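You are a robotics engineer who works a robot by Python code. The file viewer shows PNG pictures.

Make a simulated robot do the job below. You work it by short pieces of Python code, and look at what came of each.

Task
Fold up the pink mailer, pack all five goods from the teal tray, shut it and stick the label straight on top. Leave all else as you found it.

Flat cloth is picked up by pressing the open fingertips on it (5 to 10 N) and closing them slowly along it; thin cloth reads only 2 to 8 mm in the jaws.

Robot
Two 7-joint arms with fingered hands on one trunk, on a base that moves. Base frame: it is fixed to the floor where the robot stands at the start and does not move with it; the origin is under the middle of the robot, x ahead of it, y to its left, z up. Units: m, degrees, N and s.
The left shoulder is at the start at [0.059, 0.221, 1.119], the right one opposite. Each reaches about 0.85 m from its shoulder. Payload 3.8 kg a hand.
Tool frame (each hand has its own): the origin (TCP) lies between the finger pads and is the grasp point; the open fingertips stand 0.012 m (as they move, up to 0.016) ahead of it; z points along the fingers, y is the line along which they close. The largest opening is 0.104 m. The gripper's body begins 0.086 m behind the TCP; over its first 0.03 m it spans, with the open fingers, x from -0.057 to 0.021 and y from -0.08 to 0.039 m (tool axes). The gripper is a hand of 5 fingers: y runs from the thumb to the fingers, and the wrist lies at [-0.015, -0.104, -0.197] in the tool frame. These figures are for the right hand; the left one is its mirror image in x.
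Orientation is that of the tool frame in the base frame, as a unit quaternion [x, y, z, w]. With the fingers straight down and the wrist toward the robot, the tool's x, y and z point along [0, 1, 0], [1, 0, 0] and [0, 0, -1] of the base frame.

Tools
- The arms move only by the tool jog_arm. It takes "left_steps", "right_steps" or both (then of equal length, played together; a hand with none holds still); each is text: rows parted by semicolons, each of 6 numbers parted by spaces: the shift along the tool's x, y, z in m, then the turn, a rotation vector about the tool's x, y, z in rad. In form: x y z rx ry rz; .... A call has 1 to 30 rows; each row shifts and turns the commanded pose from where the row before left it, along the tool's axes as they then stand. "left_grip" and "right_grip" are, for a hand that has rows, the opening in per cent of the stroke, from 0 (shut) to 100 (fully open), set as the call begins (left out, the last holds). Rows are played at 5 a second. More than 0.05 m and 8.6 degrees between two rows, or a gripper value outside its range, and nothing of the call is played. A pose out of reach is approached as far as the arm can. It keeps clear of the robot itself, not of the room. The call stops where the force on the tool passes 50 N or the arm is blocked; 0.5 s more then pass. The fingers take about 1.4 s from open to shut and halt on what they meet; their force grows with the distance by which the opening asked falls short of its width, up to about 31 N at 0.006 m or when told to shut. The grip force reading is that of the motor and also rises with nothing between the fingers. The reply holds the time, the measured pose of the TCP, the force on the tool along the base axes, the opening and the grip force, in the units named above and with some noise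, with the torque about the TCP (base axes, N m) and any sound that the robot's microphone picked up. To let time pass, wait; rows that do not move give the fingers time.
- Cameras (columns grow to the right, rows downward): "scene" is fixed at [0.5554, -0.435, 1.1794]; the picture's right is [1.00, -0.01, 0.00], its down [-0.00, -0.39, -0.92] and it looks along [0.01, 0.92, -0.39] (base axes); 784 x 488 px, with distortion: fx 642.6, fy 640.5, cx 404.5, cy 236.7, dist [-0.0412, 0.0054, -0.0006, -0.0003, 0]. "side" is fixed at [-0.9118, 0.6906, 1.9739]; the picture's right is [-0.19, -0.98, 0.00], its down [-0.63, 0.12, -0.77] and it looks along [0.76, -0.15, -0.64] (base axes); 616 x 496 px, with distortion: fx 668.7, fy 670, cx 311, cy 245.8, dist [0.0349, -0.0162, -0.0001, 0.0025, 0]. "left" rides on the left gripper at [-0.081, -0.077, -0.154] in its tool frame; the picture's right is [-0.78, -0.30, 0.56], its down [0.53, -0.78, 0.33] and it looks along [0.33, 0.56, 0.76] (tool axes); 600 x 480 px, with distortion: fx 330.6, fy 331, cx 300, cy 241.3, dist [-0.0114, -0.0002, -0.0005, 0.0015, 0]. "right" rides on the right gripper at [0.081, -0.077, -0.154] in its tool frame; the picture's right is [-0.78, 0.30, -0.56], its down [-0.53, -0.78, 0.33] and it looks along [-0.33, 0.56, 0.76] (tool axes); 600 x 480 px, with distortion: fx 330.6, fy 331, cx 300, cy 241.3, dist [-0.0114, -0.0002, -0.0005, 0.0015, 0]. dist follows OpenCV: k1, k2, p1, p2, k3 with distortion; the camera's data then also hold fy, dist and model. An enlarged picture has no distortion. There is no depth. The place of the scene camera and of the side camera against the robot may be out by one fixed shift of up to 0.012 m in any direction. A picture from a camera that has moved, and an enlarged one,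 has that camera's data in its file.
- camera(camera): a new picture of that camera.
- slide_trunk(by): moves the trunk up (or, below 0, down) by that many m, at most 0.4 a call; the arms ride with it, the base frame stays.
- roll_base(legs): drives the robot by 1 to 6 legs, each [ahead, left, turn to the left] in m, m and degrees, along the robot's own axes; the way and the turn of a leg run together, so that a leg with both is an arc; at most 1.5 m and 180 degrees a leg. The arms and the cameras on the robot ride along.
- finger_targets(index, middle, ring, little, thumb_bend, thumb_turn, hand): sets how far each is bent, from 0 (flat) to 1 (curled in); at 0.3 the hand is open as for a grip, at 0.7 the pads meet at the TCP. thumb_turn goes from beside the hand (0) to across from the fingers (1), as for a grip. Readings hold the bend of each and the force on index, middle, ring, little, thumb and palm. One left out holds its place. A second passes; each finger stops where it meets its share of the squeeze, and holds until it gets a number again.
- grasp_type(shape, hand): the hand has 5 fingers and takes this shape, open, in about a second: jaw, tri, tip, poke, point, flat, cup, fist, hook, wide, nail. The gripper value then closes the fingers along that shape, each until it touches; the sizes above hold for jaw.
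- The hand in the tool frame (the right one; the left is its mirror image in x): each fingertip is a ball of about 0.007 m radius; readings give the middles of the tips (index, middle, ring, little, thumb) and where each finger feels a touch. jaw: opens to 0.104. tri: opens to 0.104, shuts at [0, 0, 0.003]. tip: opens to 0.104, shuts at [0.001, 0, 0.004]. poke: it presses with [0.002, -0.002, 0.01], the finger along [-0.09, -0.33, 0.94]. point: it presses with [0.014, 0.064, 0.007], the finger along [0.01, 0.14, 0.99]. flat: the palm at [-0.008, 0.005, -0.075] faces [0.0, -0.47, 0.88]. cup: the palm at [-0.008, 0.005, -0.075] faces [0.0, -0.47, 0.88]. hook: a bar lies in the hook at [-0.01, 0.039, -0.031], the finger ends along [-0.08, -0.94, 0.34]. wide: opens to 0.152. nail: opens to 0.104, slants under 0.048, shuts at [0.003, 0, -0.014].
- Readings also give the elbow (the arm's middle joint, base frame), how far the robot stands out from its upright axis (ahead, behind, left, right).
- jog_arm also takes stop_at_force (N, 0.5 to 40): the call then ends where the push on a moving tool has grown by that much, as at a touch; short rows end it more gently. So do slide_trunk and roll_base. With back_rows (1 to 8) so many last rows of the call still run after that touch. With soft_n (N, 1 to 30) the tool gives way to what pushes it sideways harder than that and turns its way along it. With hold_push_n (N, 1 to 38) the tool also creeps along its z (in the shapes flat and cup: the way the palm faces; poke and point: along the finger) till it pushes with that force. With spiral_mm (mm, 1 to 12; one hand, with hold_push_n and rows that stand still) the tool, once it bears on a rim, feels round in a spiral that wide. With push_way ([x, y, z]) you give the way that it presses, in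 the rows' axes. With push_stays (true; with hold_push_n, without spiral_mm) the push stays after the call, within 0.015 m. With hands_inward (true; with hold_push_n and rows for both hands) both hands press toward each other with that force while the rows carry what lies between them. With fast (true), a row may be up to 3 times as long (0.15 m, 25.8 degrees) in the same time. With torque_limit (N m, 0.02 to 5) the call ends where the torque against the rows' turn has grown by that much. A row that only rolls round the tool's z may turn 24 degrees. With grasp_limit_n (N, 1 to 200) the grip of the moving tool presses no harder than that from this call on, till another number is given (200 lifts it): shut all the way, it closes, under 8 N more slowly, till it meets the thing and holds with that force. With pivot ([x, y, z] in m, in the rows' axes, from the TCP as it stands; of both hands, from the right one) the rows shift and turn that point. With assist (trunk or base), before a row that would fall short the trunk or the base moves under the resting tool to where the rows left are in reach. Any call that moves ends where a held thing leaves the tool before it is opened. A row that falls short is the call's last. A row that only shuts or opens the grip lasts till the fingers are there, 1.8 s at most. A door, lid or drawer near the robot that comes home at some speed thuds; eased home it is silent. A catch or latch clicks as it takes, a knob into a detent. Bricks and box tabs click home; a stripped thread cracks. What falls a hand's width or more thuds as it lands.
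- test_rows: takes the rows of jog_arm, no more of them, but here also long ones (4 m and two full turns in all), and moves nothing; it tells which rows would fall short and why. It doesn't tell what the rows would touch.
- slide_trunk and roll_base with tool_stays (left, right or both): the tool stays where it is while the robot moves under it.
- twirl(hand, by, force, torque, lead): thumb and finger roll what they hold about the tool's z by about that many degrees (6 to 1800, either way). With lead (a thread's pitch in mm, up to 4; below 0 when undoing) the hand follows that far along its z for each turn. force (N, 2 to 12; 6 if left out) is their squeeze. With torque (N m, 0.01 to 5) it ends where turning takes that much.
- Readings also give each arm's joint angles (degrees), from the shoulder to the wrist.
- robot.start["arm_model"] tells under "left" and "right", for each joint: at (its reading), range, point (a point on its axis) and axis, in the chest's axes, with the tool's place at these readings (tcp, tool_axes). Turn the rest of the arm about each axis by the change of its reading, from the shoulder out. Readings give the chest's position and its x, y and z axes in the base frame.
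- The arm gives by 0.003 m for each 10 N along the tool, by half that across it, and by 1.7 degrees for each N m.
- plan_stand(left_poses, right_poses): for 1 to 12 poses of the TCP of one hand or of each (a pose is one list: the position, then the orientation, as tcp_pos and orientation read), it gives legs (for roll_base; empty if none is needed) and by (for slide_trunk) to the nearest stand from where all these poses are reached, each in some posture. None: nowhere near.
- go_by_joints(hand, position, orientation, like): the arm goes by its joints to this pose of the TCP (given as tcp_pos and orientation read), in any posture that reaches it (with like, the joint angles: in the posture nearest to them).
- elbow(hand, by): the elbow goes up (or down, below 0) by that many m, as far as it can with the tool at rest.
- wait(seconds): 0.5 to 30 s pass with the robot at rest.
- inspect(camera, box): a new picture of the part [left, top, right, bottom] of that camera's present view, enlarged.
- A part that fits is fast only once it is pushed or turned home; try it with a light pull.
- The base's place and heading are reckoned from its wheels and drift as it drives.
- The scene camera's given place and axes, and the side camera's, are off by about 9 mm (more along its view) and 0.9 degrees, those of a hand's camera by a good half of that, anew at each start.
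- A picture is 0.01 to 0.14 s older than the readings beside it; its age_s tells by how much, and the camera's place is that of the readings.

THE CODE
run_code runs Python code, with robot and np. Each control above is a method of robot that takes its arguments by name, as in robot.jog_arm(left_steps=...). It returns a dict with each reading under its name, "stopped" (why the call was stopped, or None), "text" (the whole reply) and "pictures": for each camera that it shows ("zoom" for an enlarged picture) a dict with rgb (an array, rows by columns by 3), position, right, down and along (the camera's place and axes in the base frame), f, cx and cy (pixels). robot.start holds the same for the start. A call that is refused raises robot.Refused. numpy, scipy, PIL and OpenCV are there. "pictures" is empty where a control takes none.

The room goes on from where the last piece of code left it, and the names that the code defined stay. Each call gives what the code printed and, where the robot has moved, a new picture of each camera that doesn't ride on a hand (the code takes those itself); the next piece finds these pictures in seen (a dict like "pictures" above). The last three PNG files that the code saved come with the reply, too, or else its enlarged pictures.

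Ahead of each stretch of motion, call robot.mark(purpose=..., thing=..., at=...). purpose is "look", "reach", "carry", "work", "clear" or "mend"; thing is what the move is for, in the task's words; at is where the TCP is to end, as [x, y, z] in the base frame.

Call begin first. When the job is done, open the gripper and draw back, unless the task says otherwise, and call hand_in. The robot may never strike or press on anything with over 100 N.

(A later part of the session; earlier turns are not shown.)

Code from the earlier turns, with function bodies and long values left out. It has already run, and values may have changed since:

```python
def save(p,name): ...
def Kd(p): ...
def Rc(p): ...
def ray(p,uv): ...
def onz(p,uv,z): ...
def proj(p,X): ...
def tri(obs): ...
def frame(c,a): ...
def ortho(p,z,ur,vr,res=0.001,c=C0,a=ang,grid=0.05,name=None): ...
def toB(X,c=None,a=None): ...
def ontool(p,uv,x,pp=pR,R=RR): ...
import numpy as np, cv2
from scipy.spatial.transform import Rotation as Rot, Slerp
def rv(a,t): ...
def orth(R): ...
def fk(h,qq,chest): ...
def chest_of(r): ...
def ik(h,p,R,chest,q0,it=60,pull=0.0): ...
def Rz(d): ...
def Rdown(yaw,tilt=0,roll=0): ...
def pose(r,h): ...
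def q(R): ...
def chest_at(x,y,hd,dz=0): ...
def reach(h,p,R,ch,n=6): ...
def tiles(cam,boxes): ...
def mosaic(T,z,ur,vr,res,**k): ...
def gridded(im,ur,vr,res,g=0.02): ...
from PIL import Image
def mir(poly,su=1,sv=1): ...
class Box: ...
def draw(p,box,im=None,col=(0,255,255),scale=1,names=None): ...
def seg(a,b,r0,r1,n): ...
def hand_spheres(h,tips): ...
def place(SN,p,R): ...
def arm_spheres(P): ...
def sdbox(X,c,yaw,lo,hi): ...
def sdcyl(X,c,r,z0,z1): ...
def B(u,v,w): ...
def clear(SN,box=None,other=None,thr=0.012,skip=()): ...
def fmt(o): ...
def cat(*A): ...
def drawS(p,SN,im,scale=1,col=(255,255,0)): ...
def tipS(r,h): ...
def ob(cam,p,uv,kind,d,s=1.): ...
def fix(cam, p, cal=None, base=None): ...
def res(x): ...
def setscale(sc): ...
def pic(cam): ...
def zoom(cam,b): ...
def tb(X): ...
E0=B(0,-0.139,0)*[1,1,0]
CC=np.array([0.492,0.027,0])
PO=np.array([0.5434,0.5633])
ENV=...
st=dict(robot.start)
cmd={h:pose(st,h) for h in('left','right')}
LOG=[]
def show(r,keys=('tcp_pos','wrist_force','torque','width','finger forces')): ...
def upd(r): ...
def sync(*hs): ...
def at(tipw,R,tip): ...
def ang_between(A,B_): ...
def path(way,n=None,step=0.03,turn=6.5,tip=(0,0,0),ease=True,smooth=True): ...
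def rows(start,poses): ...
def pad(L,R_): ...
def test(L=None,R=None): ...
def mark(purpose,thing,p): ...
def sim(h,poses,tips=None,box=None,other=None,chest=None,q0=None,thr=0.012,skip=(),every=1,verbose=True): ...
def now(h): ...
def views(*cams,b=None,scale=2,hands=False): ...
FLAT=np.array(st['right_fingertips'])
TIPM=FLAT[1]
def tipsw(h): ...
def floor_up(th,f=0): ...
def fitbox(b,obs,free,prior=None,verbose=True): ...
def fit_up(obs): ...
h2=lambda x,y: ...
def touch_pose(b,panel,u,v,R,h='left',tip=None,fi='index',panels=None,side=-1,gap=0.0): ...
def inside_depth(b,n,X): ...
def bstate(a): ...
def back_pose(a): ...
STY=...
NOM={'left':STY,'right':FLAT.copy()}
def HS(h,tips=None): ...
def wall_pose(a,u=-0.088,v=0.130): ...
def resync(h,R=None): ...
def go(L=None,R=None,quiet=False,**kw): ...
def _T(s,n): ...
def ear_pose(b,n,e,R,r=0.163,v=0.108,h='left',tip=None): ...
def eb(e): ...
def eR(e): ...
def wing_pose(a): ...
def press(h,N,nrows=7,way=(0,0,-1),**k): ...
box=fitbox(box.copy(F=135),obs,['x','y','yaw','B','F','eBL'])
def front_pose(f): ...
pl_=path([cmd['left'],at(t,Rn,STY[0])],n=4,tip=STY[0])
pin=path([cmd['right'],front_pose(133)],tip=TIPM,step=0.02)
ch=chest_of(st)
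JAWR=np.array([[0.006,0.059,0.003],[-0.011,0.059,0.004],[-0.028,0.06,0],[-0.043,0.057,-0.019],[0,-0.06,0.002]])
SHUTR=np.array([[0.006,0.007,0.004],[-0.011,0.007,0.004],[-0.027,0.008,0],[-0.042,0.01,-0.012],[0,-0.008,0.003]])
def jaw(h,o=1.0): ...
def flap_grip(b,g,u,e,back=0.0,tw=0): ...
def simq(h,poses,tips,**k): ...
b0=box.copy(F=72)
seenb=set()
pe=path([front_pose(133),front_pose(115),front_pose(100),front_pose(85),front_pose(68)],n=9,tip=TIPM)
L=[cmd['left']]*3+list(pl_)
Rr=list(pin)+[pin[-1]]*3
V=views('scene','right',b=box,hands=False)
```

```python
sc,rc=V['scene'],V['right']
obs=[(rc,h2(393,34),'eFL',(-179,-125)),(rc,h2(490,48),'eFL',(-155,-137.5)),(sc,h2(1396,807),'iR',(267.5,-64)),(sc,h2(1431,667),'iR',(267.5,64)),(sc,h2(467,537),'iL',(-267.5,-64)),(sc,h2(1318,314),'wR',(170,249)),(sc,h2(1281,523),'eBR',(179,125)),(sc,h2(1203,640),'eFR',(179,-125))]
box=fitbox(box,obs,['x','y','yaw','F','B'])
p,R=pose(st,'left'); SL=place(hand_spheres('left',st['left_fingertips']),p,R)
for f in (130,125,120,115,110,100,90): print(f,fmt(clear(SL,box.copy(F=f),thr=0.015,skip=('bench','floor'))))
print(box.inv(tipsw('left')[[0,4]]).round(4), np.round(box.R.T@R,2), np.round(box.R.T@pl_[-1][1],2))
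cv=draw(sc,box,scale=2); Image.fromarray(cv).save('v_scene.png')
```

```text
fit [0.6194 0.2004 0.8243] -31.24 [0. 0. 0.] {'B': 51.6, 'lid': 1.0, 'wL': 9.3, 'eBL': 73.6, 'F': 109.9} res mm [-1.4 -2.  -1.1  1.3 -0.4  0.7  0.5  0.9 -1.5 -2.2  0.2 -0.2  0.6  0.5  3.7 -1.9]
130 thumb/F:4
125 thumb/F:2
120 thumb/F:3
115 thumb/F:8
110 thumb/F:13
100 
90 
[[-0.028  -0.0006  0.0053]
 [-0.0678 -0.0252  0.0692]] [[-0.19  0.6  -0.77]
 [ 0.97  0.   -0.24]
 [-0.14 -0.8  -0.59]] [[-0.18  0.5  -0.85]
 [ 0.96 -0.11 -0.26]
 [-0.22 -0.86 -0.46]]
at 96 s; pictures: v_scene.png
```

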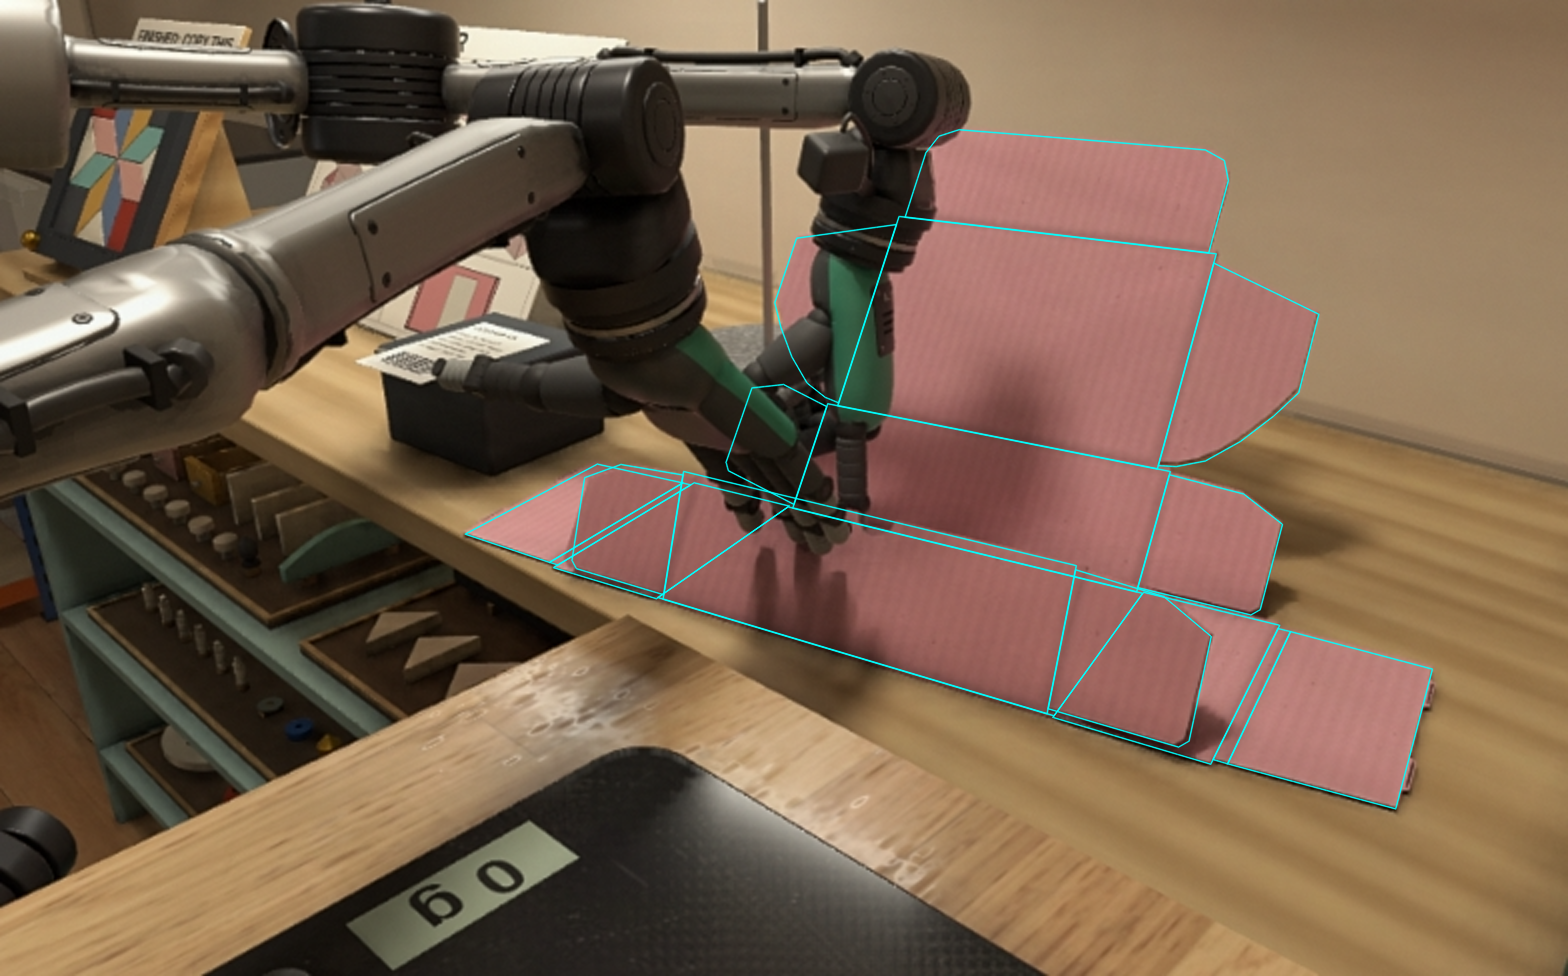

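```python
sync('left'); 
u0=float(box.inv(tipsw('right')[1])[0,0]); print(u0)
pe=path([cmd['right'],front_pose(100),front_pose(85),front_pose(70),front_pose(60)],n=9,tip=TIPM)
pL=(cmd['left'][0]-[0,0,0.003],cmd['left'][1])
mark('work','pink mailer front wall',pe[-1][0])
r=go([pL],pe)
V=views('scene','right',b=box.copy(F=72),hands=False)
```

```text
-0.03657356370831092
t 98.6 stopped: None
  left {'tcp_pos': [0.5203, 0.2583, 0.889], 'wrist_force': [0.9, -1.0, 6.4], 'torque': [-0.34, -0.5, -0.03], 'width': 0.0551, 'finger forces': [6.2, 0.2, 0.0, 0.0, 0.0, 0.0]}
  right {'tcp_pos': [0.4612, 0.0483, 0.868], 'wrist_force': [0.8, 0.7, 0.7], 'torque': [-0.01, -0.01, 0.01], 'width': 0.1593, 'finger forces': [0.0, 0.0, 0.0, 0.0, 0.0, 0.1]}
  + left_touch [[-0.0178, 0.1079, -0.0299], None, None, None, None]
  + left joints allow a turn about the tool's z of [40.0, -90.0]
  + right joints allow a turn about the tool's z of [150.0, -10.0]
  err left [ 1.  -1.9  1.9] 0.2 elbow [0.3127, 0.366, 1.0879] [90.5, 35.2, -78.7, 58.6, 89.4, -107.3, 2.9]
  err right [-1.6  0.8  0.6] 0.6 elbow [0.3308, -0.3199, 1.0631] [87.3, 25.4, -82.7, 102.1, -109.5, 70.8, -157.6]
at 99 s; pictures: scene, side, v_scene.png, v_right.png
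```

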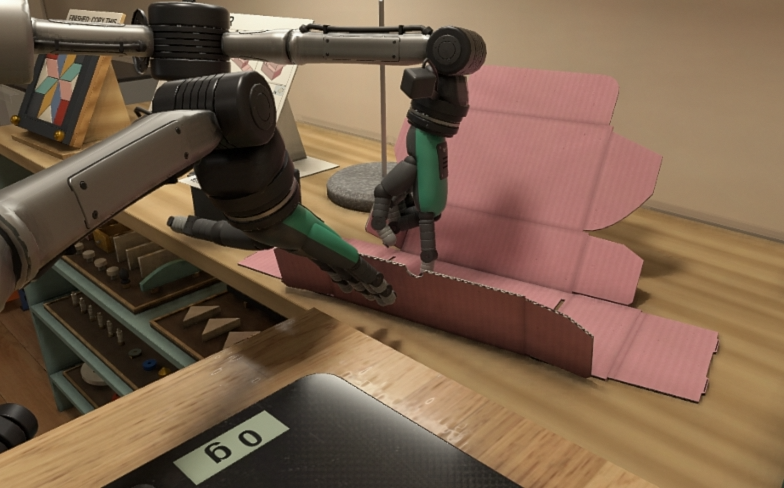

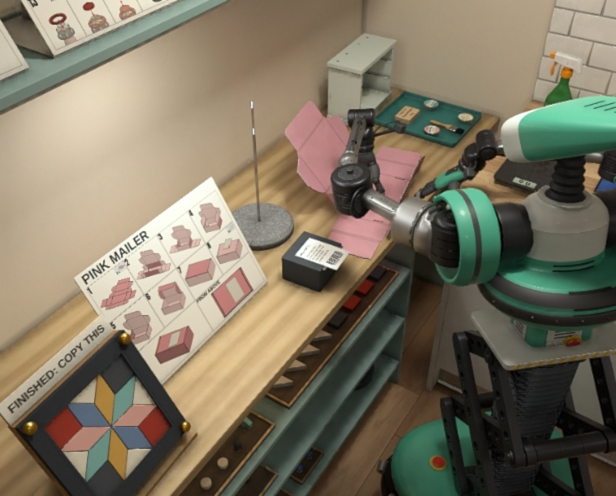

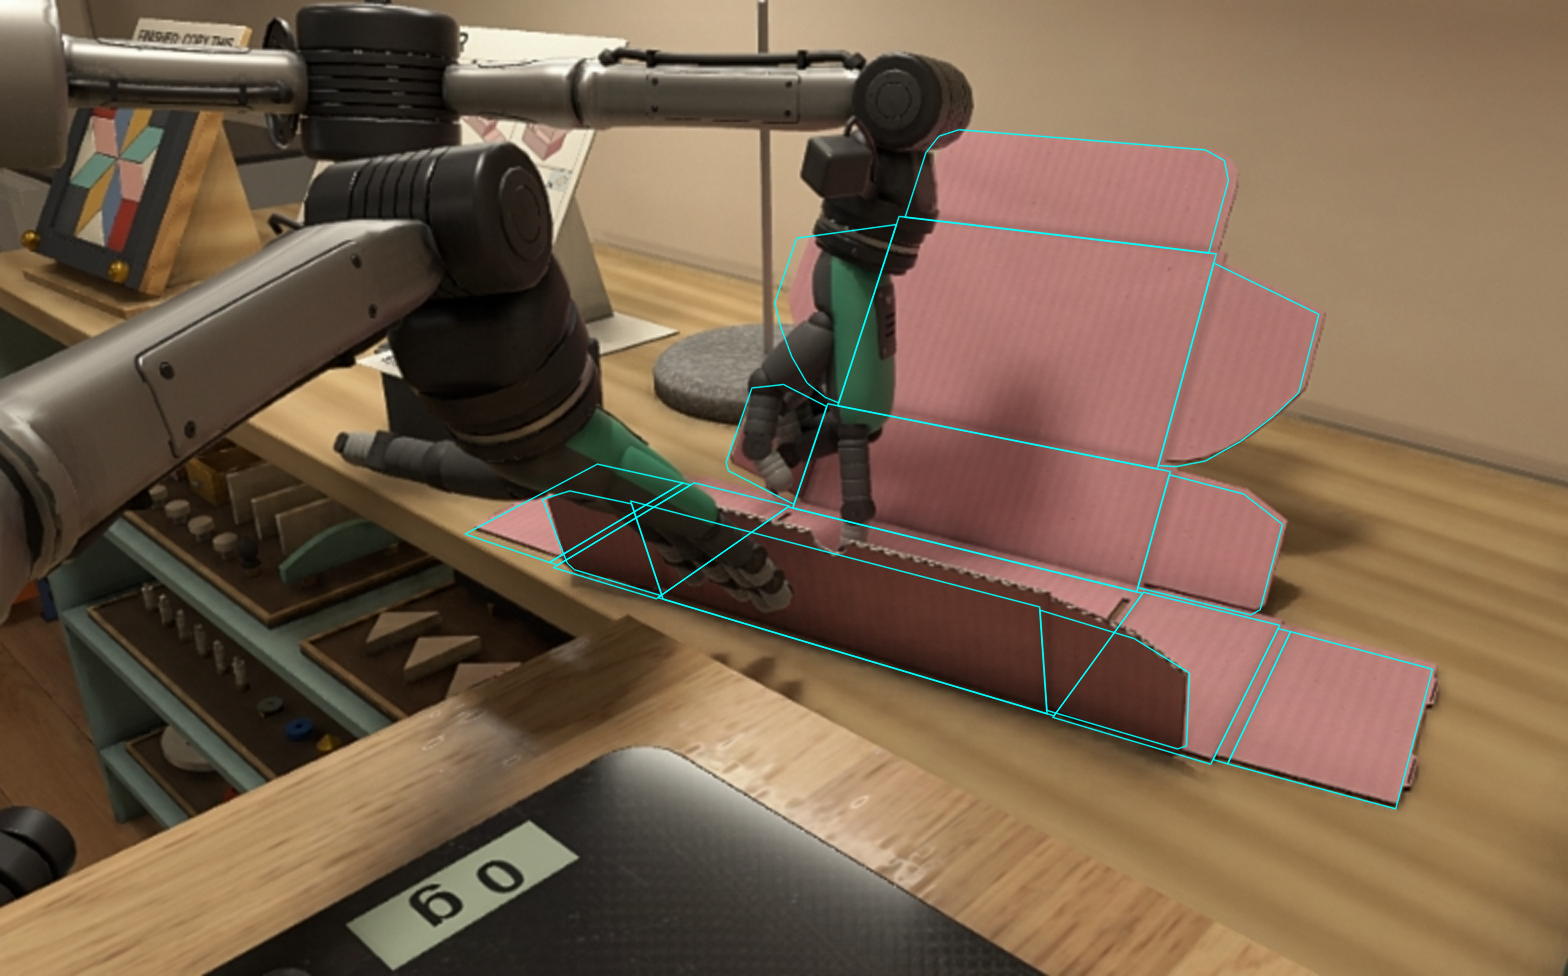

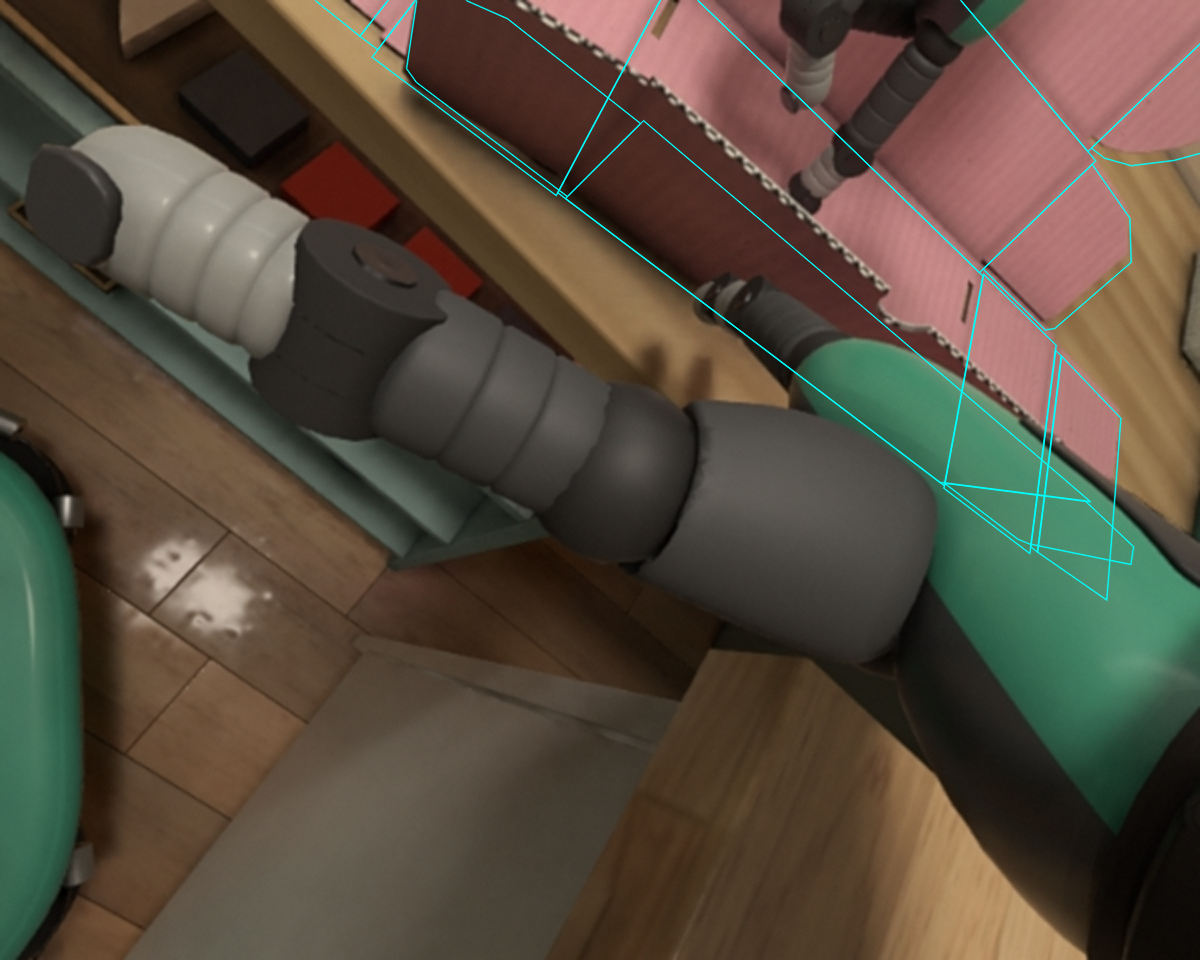

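```python
sc,rc=V['scene'],V['right']
obs=[(rc,h2(655,80),'F',(-112.5,-142)),(sc,h2(1398,805),'iR',(267.5,-64)),(sc,h2(1436,665),'iR',(267.5,64)),(sc,h2(475,531),'iL',(-267.5,-64)),(sc,h2(1324,314),'wR',(170,249)),(sc,h2(1286,521),'eBR',(179,125)),(sc,h2(1186,657),'eFR',(179,-125)),(sc,h2(1048,594),'F',(112.5,-142)),(sc,h2(551,498),'eFL',(-179,-125))]
box=fitbox(box,obs,['x','y','yaw','F','B','eFL','eFR'])
Image.fromarray(draw(sc,box,scale=2)).save('v_scene.png'); Image.fromarray(draw(rc,box,scale=2)).save('v_right.png')
z=zoom('scene',[225,190,475,340]); Image.fromarray(z['rgb']).save('z.png')
```

```text
fit [0.6229 0.206  0.8243] -31.89 [0. 0. 0.] {'B': 50.9, 'lid': 1.0, 'wL': 9.3, 'eBL': 73.6, 'F': 76.6, 'eFL': -6.2, 'eFR': -0.0} res mm [ 1.4  1.  -1.6 -0.7 -0.9  0.5 -0.1 -2.2 -0.  -0.1  0.1  0.4  3.1  1.5 -0.7 -0.7 -1.5 -1.4]
at 99 s; pictures: v_scene.png, v_right.png, z.png
```

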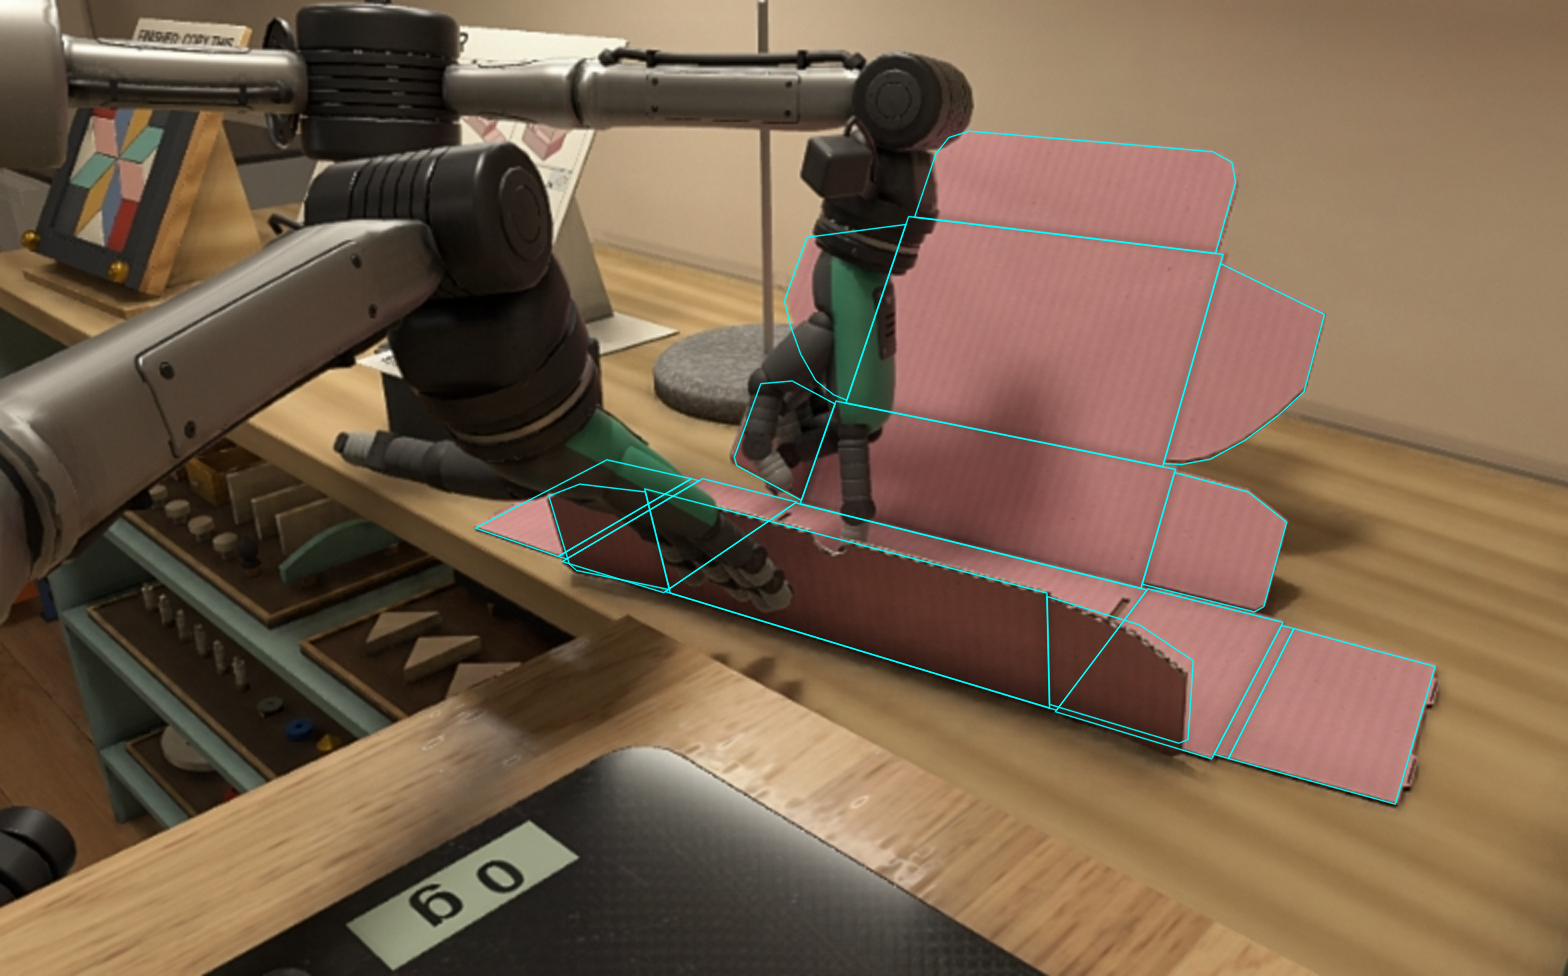

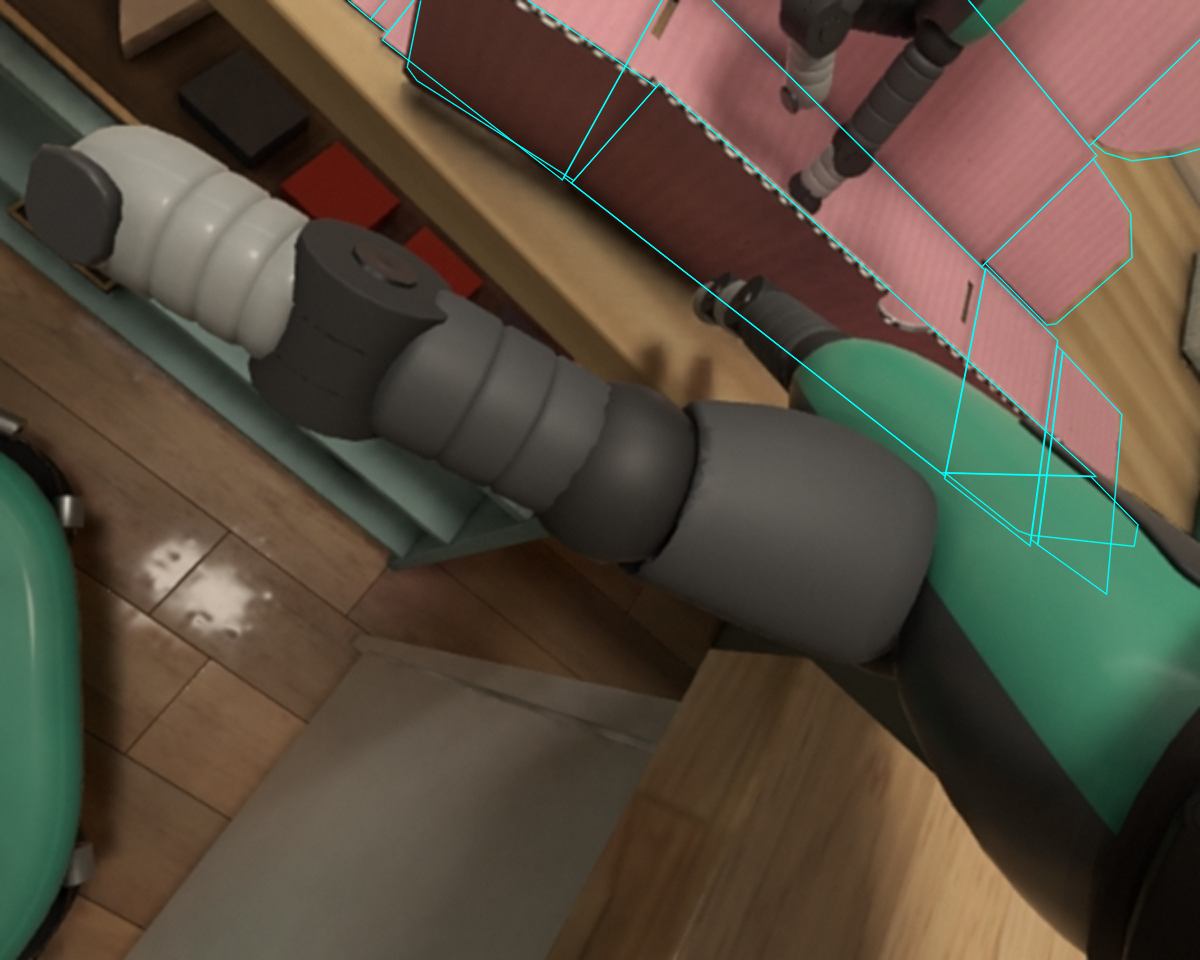

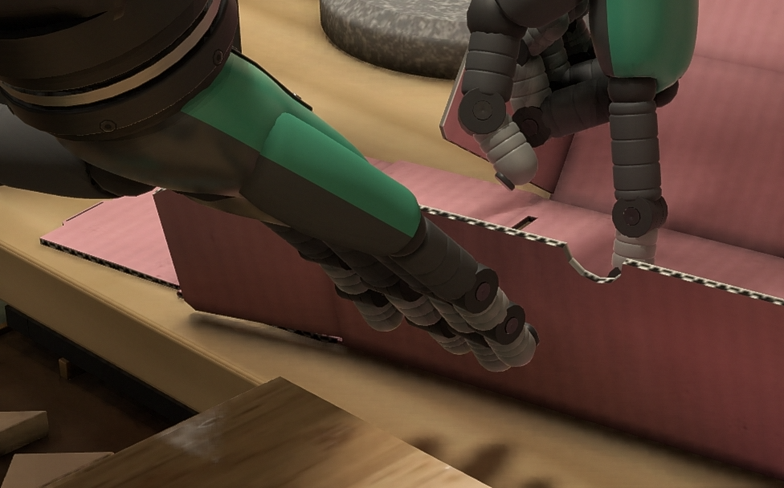

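```python
box.a['eFL']=0.; box.a['eFR']=0.
nb=np.array([np.sin(np.radians(42)),np.cos(np.radians(42)),0]); tb_=np.array([nb[1],-nb[0],0])
def sd(X): X=np.atleast_2d(X)-E0; return np.c_[X@tb_,X@nb].round(4)
def box_at(b,s,d,yaw,**a):
    c=b.copy(**a); c.c=E0+s*tb_+d*nb+[0,0,b.c[2]]; c.yaw=yaw; return c
print(sd(box.c))
b1=box_at(box,-0.055,0.098,-24.,B=78)
print(sd([b1.P(-0.2725,-0.065,0),b1.P(-0.118,-0.071,0),b1.P(-0.118,0.071,0)]), b1.inv(CC+[0,0,0.91]))
G=(45,-0.047,0.238)
pg=flap_grip(box,*G); pre=flap_grip(box,*G,back=0.075); pre2=flap_grip(box,*G,back=0.10); pre2=(pre2[0]-0.05*pre2[1][:,1],pre2[1])
c0=cmd['left']; mid=Slerp([0,1],Rot.from_matrix([c0[1],pg[1]]))([0.12,0.85]).as_matrix()
print(ang_between(c0[1],pg[1]))
wL=[c0,(c0[0]+box.R@[-0.005,0.005,0.06],mid[0]),(pre2[0],mid[1]),pre,pg]
pL=path(wL,step=0.035,turn=7); print(len(pL))
oL,qL=simq('left',pL,jaw('left',0.55),box=box,thr=0.018)
FORK=np.array([[0.0105,0.0845,-0.012],[-0.0099,-0.0067,-0.0572],[-0.0253,-0.01,-0.0625],[-0.037,-0.0101,-0.0665],[0,-0.013,0.004]])
pR=path([cmd['right'],at(b1.P(-0.165,-0.125,0.04),b1.Rh(78,-12),FORK[0])],n=len(pL),tip=FORK[0])
oR,qR=simq('right',pR,FLAT,box=box,other=oL,thr=0.02)
test(pL,pR)
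```

```text
[[-0.0513  0.1387]]
[[-0.2941 -0.048 ]
 [-0.1453 -0.006 ]
 [-0.1892  0.1291]] [[-0.0307 -0.1791  0.0857]]
114.1161176912665
22
   12  wrist/pole:9 
   13  wrist/pole:0 palm/pole:17 
   14  wrist/pole:-6 palm/pole:12 
   15  wrist/pole:-12 palm/pole:10 fore/pole:16 
   16  wrist/pole:-23 fore/pole:3 palm/pole:10 middle/flap:17 
   17  wrist/pole:-31 fore/pole:-19 palm/pole:13 
   18  wrist/pole:-34 fore/pole:-22 
   19  wrist/pole:-20 fore/pole:-8 
   20  wrist/pole:1 fore/pole:13 
   21  palm/flap:16 ('q', [94.0, 54.0, -66.0, 52.0, 89.0, -70.0, 81.0], 'elb', [-0.44, 0.0, 0.29])
   21   ('q', [86.0, 28.0, -85.0, 123.0, -117.0, 76.0, -138.0], 'elb', [0.03, -0.61, 0.24])
every row is in reach
left fingertips at the last pose, as now bent (base frame): [[0.747, 0.504, 0.975], [0.667, 0.452, 1.04], [0.652, 0.454, 1.036], [0.64, 0.457, 1.032], [0.724, 0.46, 1.026]]
right fingertips at the last pose, as now bent (base frame): [[0.397, 0.145, 0.876], [0.421, 0.139, 0.87], [0.433, 0.119, 0.874], [0.439, 0.091, 0.892], [0.25, 0.106, 0.962]]
at 99 s; pictures: scene, side
```

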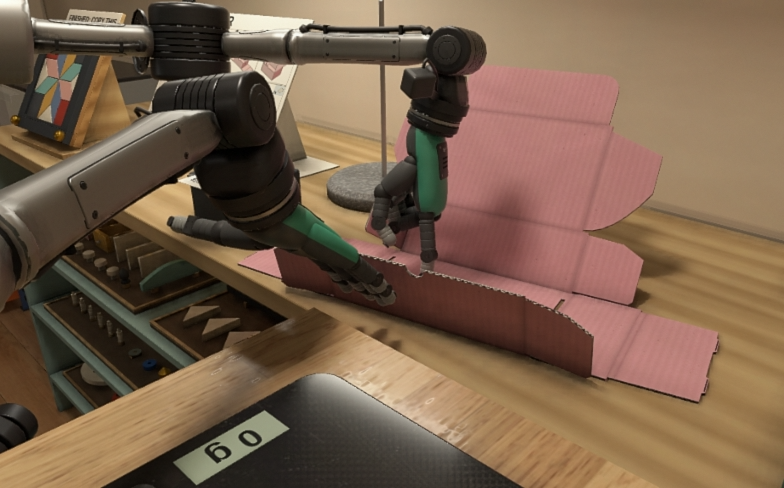

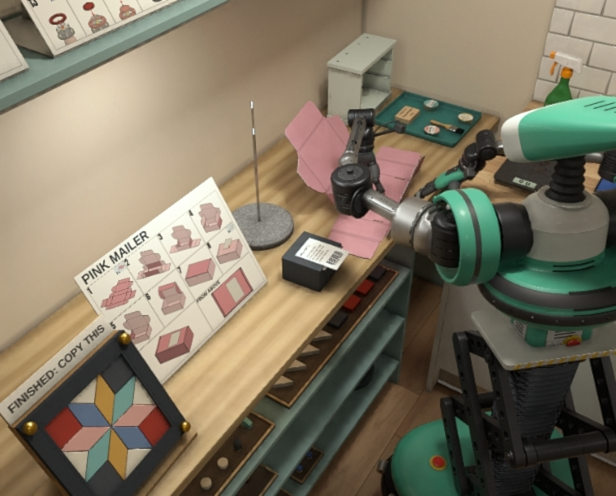

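```python
print(box.inv(np.r_[PO,1.2]))
def fg(b,g,u,e,tw=0,off=(0,0,0)):
    p,R=flap_grip(b,g,u,e); Rf,_=b.T('flap'); return p+Rf@np.array(off),R@rv([1,0,0],np.radians(tw))
for g,tw in((50,-15),(55,-15),(50,15)):
    G=(g,-0.045,0.238)
    pg=fg(box,*G,tw); pre=fg(box,*G,tw,(-0.015,0.075,0.008)); pre2=fg(box,*G,tw,(-0.025,0.075,0.075))
    mid=Slerp([0,1],Rot.from_matrix([c0[1],pg[1]]))([0.1,0.8]).as_matrix()
    wL=[c0,(c0[0]+box.R@[-0.0,0.005,0.06],mid[0]),(pre2[0],mid[1]),pre,pg]
    pL=path(wL,step=0.035,turn=7); print(g,tw,len(pL),ang_between(c0[1],pg[1]))
    oL,qL=simq('left',pL,jaw('left',0.7),box=box,thr=0.022)
    print('  pole',[int(1000*(ENV['pole'](S[:,:3])-S[:,3]).min()) for S,N in oL])
    o,qq=simq('left',path([pg,fg(b1.copy(B=90),*G,0)]),jaw('left',0.03),box=b1.copy(B=90),every=100,q0=qL,skip=('flap','lid'))
```

```text
[[-0.2562  0.2614  0.3757]]
50 -15 22 116.24787556398775
   21  index/flap:12 ring/flap:12 middle/flap:13 little/flap:13 palm/flap:13 ('q', [98.0, 54.0, -73.0, 60.0, 74.0, -73.0, 93.0], 'elb', [-0.44, 0.0, 0.3])
  pole [198, 193, 186, 179, 171, 161, 150, 137, 125, 114, 106, 98, 90, 84, 78, 70, 62, 55, 52, 55, 66, 82]
   7   ('q', [102.0, 64.0, -78.0, 120.0, 45.0, -91.0, 130.0], 'elb', [-0.49, 0.01, 0.31])
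55 -15 22 112.17796791591613
   13 IKERR 3  
   14 IKERR 4  
   15 IKERR 5  
   16 IKERR 3  
   21  ring/flap:11 little/flap:12 index/flap:13 palm/flap:13 middle/flap:15 ('q', [98.0, 50.0, -70.0, 55.0, 72.0, -77.0, 87.0], 'elb', [-0.42, -0.0, 0.3])
  pole [198, 194, 188, 181, 174, 164, 154, 141, 130, 120, 114, 105, 96, 89, 84, 79, 71, 64, 61, 62, 71, 86]
   7   ('q', [101.0, 61.0, -75.0, 117.0, 48.0, -96.0, 126.0], 'elb', [-0.47, 0.01, 0.31])
50 15 21 105.1998579543176
   8 IKERR 2  
   9 IKERR 19  
   10 IKERR 34  
   11 IKERR 46  
   12 IKERR 55  
   13 IKERR 58 ring/flap:20 
   14 IKERR 61 ring/flap:11 middle/flap:17 little/flap:19 
   15 IKERR 61 fore/pole:8 ring/flap:11 middle/flap:15 little/flap:21 
   16 IKERR 55 fore/pole:-9 ring/flap:21 
   17 IKERR 47 fore/pole:-14 
   18 IKERR 39 fore/pole:-10 wrist/pole:20 
   19 IKERR 28 fore/pole:-1 wrist/pole:16 
   20 IKERR 13 thumb/flap:7 fore/pole:11 wrist/pole:14 ('q', [92.0, 33.0, -10.0, 21.0, 50.0, -91.0, 55.0], 'elb', [-0.35, -0.03, 0.34])
  pole [198, 193, 185, 176, 163, 150, 133, 116, 101, 86, 70, 58, 49, 39, 25, 7, -8, -14, -9, 0, 10]
   9   ('q', [58.0, 41.0, -25.0, 120.0, 19.0, -108.0, 104.0], 'elb', [-0.43, -0.03, 0.16])
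at 99 s; pictures: none, as the robot has not moved
```

```python
G=(50,-0.045,0.238)
pg=fg(box,*G,-12); pre=fg(box,*G,-15,(-0.012,0.072,0.006)); pre2=fg(box,*G,-15,(-0.022,0.070,0.075))
mid=Slerp([0,1],Rot.from_matrix([c0[1],pre[1]]))([0.1,0.85]).as_matrix()
wL=[c0,(c0[0]+box.R@[0.0,0.003,0.06],mid[0]),(pre2[0],mid[1]),pre]
pL=path(wL,step=0.035,turn=7); print(len(pL))
oL,qL=simq('left',pL,jaw('left',0.7),box=box,thr=0.022)
oL0,_=simq('left',pL[:6],STY,box=box,thr=0.015)
pR=path([cmd['right'],at(b1.P(-0.165,-0.135,0.045),b1.Rh(78,-12),FORK[0])],n=len(pL),tip=FORK[0])
oR,qR=simq('right',pR,FLAT,box=box,other=oL,thr=0.02)
mark('reach','pink mailer lid flap',pre[0])
r=go(pL,pR,left_grip=70)
NOM['left']=np.array(st['left_fingertips']); print(st['left_shape'],st['left_fingertips'])
V=views('scene','left','right',b=box,hands=True)
```

```text
20
   16  ring/flap:22 
   17  ring/flap:17 
   18  ring/flap:20 
   19   ('q', [106.0, 45.0, -70.0, 40.0, 74.0, -78.0, 80.0], 'elb', [-0.4, -0.01, 0.33])
   5   ('q', [98.0, 46.0, -71.0, 66.0, 94.0, -108.0, 29.0], 'elb', [-0.4, -0.01, 0.3])
   19   ('q', [87.0, 30.0, -85.0, 125.0, -116.0, 77.0, -138.0], 'elb', [0.03, -0.62, 0.24])
t 103.2 stopped: None
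  left {'tcp_pos': [0.7126, 0.4521, 1.0677], 'wrist_force': [-0.3, 1.0, 0.0], 'torque': [-0.02, 0.01, 0.0], 'width': 0.0962, 'finger forces': [0.1, 0.0, 0.0, 0.0, 0.0, 0.0]}
  right {'tcp_pos': [0.3452, 0.0487, 0.876], 'wrist_force': [-0.2, -1.0, 0.6], 'torque': [0.0, 0.01, 0.01], 'width': 0.1592, 'finger forces': [0.1, 0.0, 0.0, 0.0, 0.0, 0.0]}
  + left joints allow a turn about the tool's z of [90.0, -10.0]
  + right joints allow a turn about the tool's z of [360.0, -20.0]
  err left [ 1.2 -4.1 -2.7] 0.8 elbow [0.2805, 0.4084, 1.1588] [105.2, 44.8, -69.0, 40.2, 71.8, -78.6, 80.2]
  err right [-0.5  1.8  0.9] 0.5 elbow [0.3197, -0.3386, 1.0661] [86.4, 29.5, -84.9, 125.5, -116.5, 76.4, -137.8]
point [[-0.0141, 0.0622, 0.0], [0.0099, -0.0067, -0.0572], [0.0253, -0.01, -0.0625], [0.037, -0.0101, -0.0665], [-0.0179, 0.031, -0.027]]
at 103 s; pictures: scene, side, v_scene.png, v_left.png, v_right.png
```

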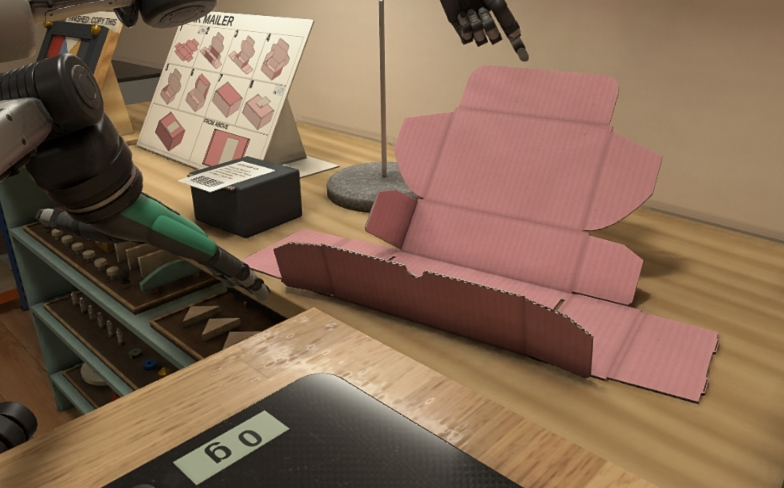

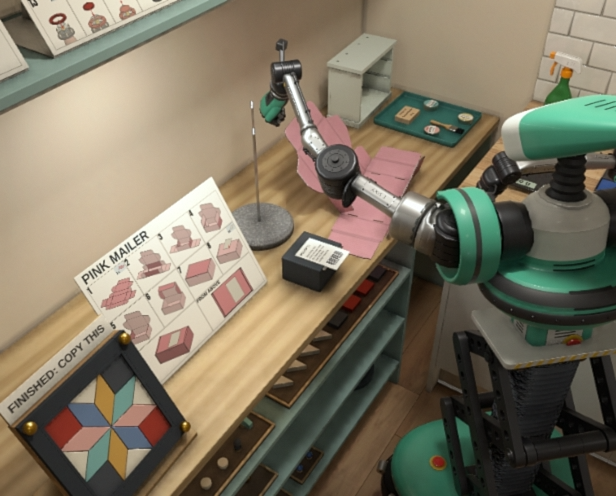

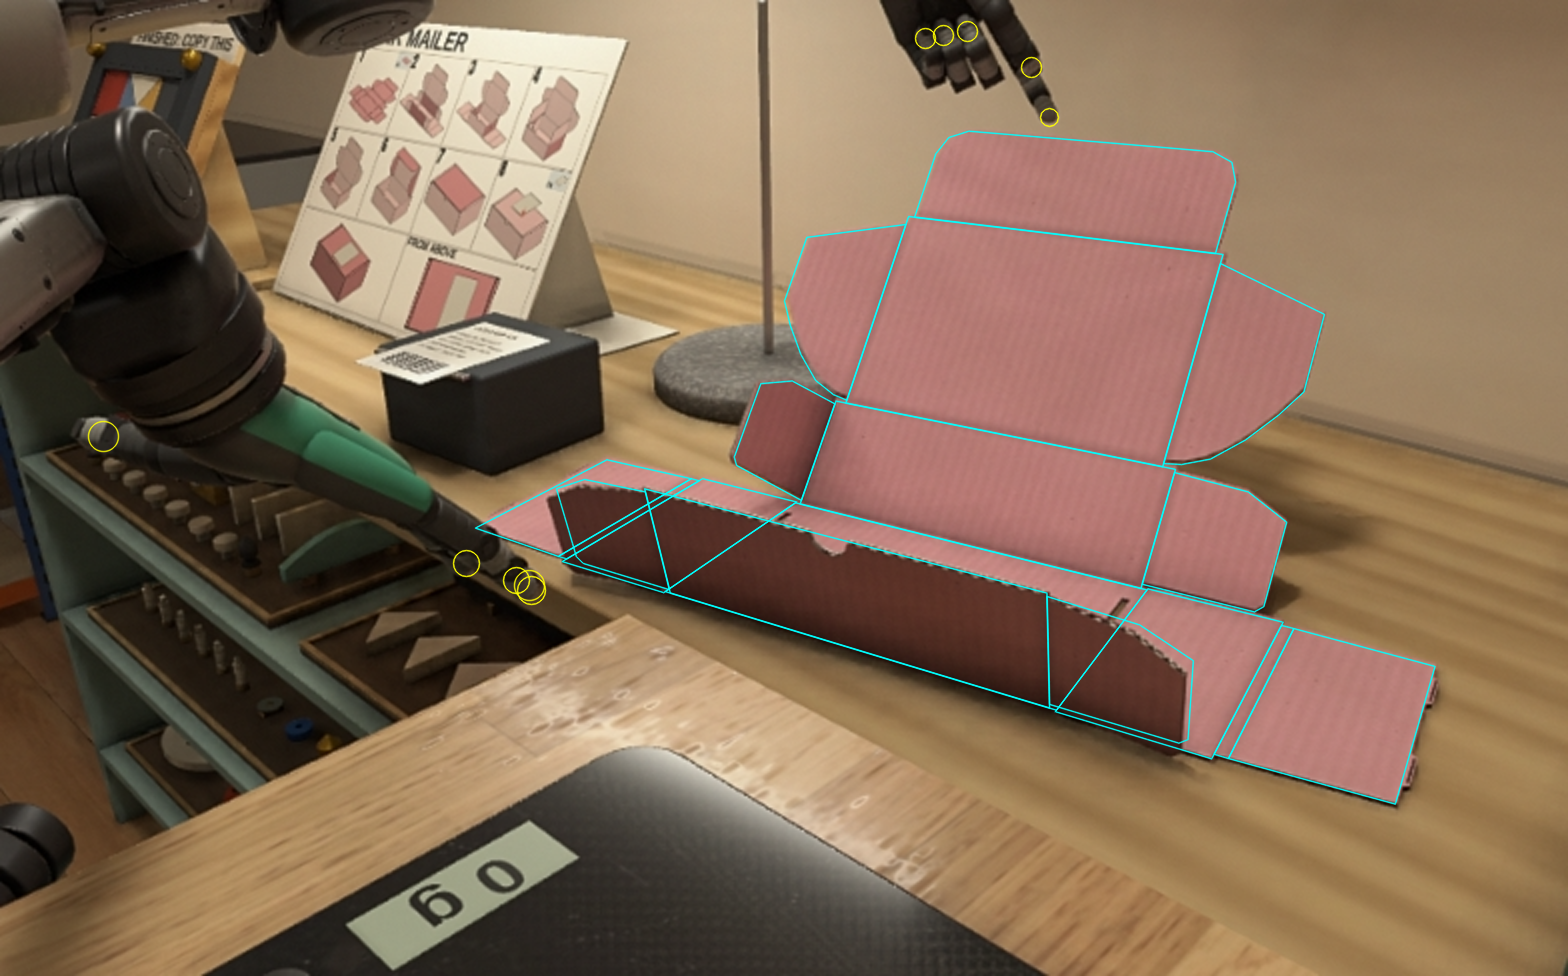

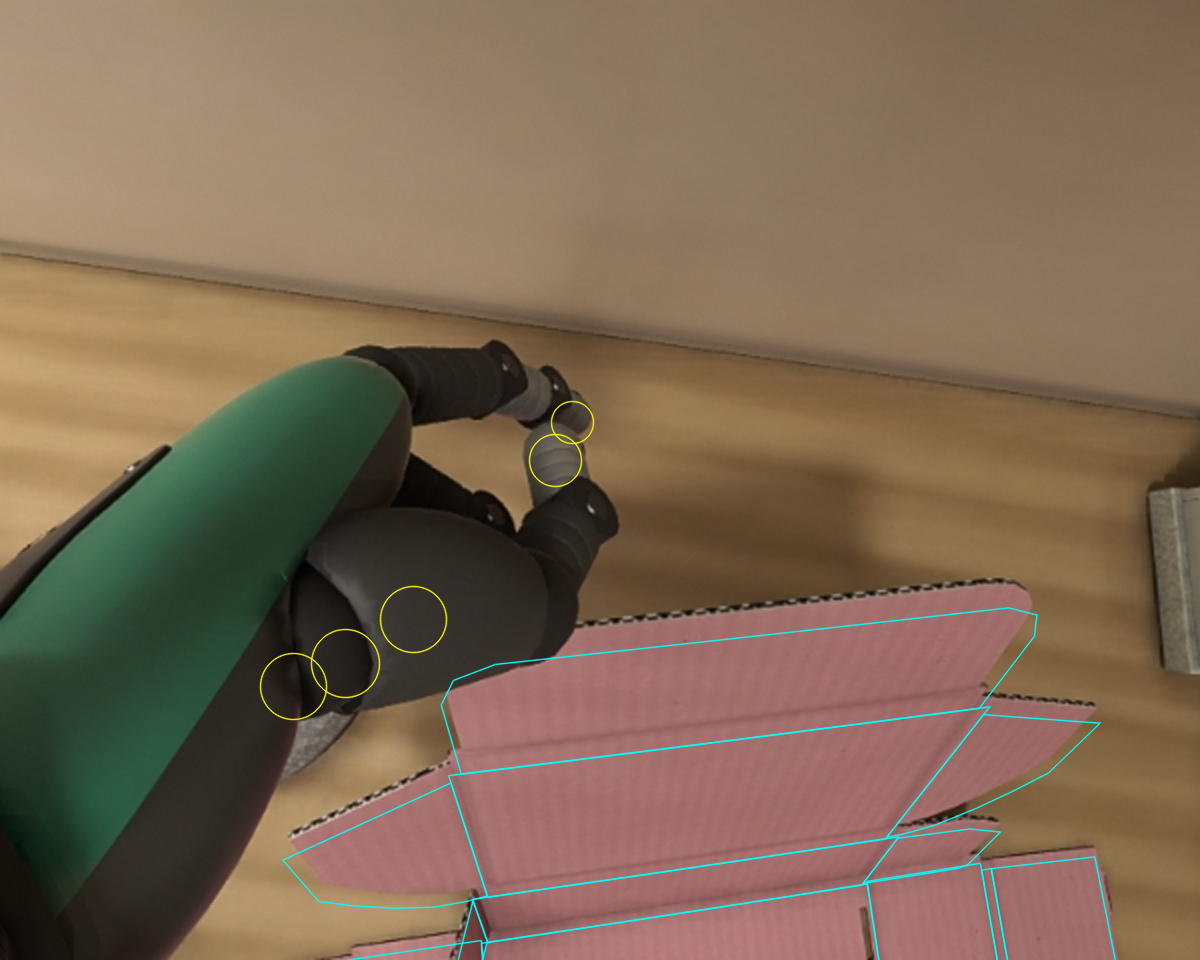

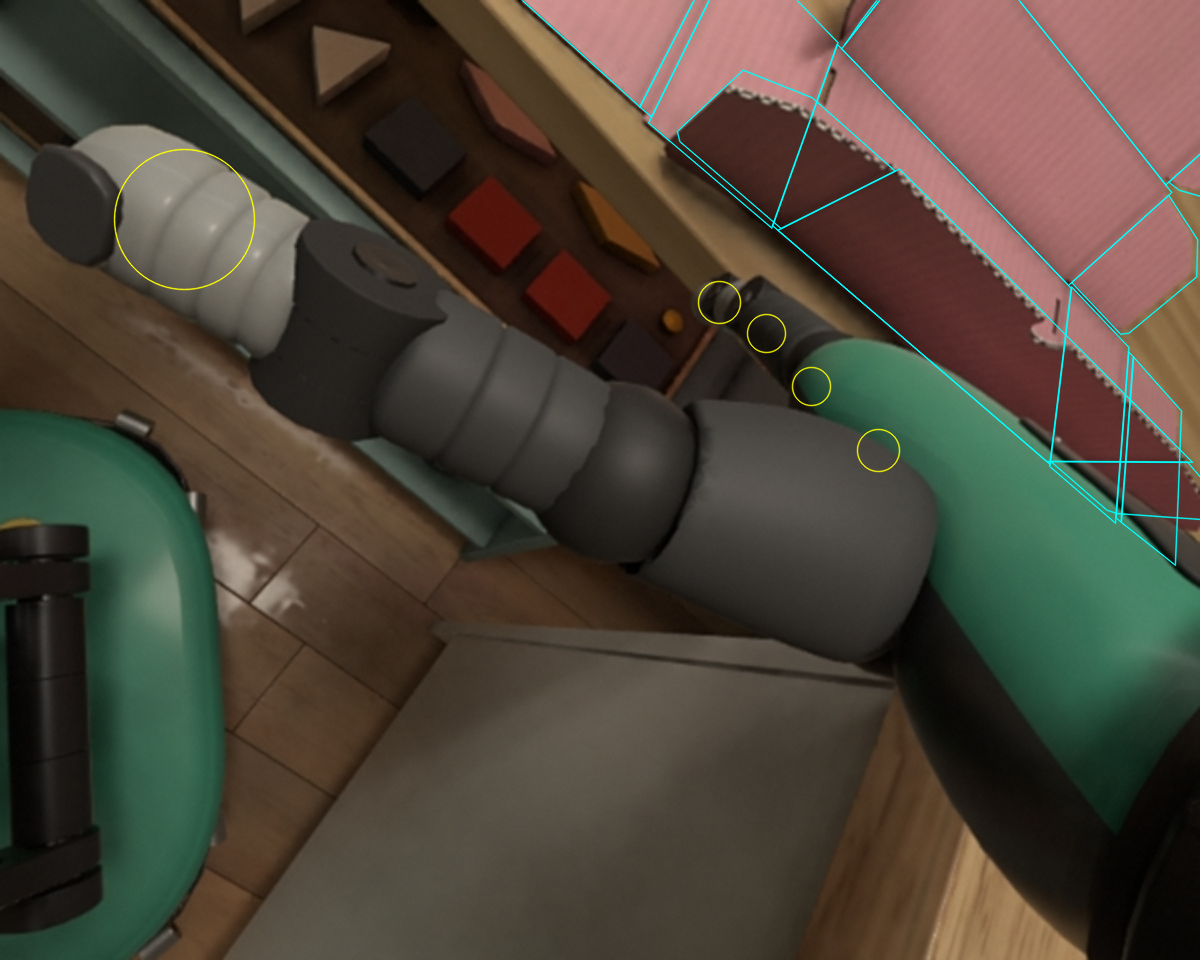

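```python
z1=zoom('scene',[225,180,445,317]); z2=zoom('scene',[500,270,730,413]); z3=zoom('right',[250,0,470,176])
for n,z in(('z1',z1),('z2',z2),('z3',z3)): Image.fromarray(draw(z,box,scale=1)).resize((z['rgb'].shape[1]*2,z['rgb'].shape[0]*2),Image.BICUBIC).save(n+'.png')
print(z1['rgb'].shape,z3['rgb'].shape)
```

```text
(488, 784, 3) (479, 600, 3)
at 103 s; pictures: z1.png, z2.png, z3.png
```

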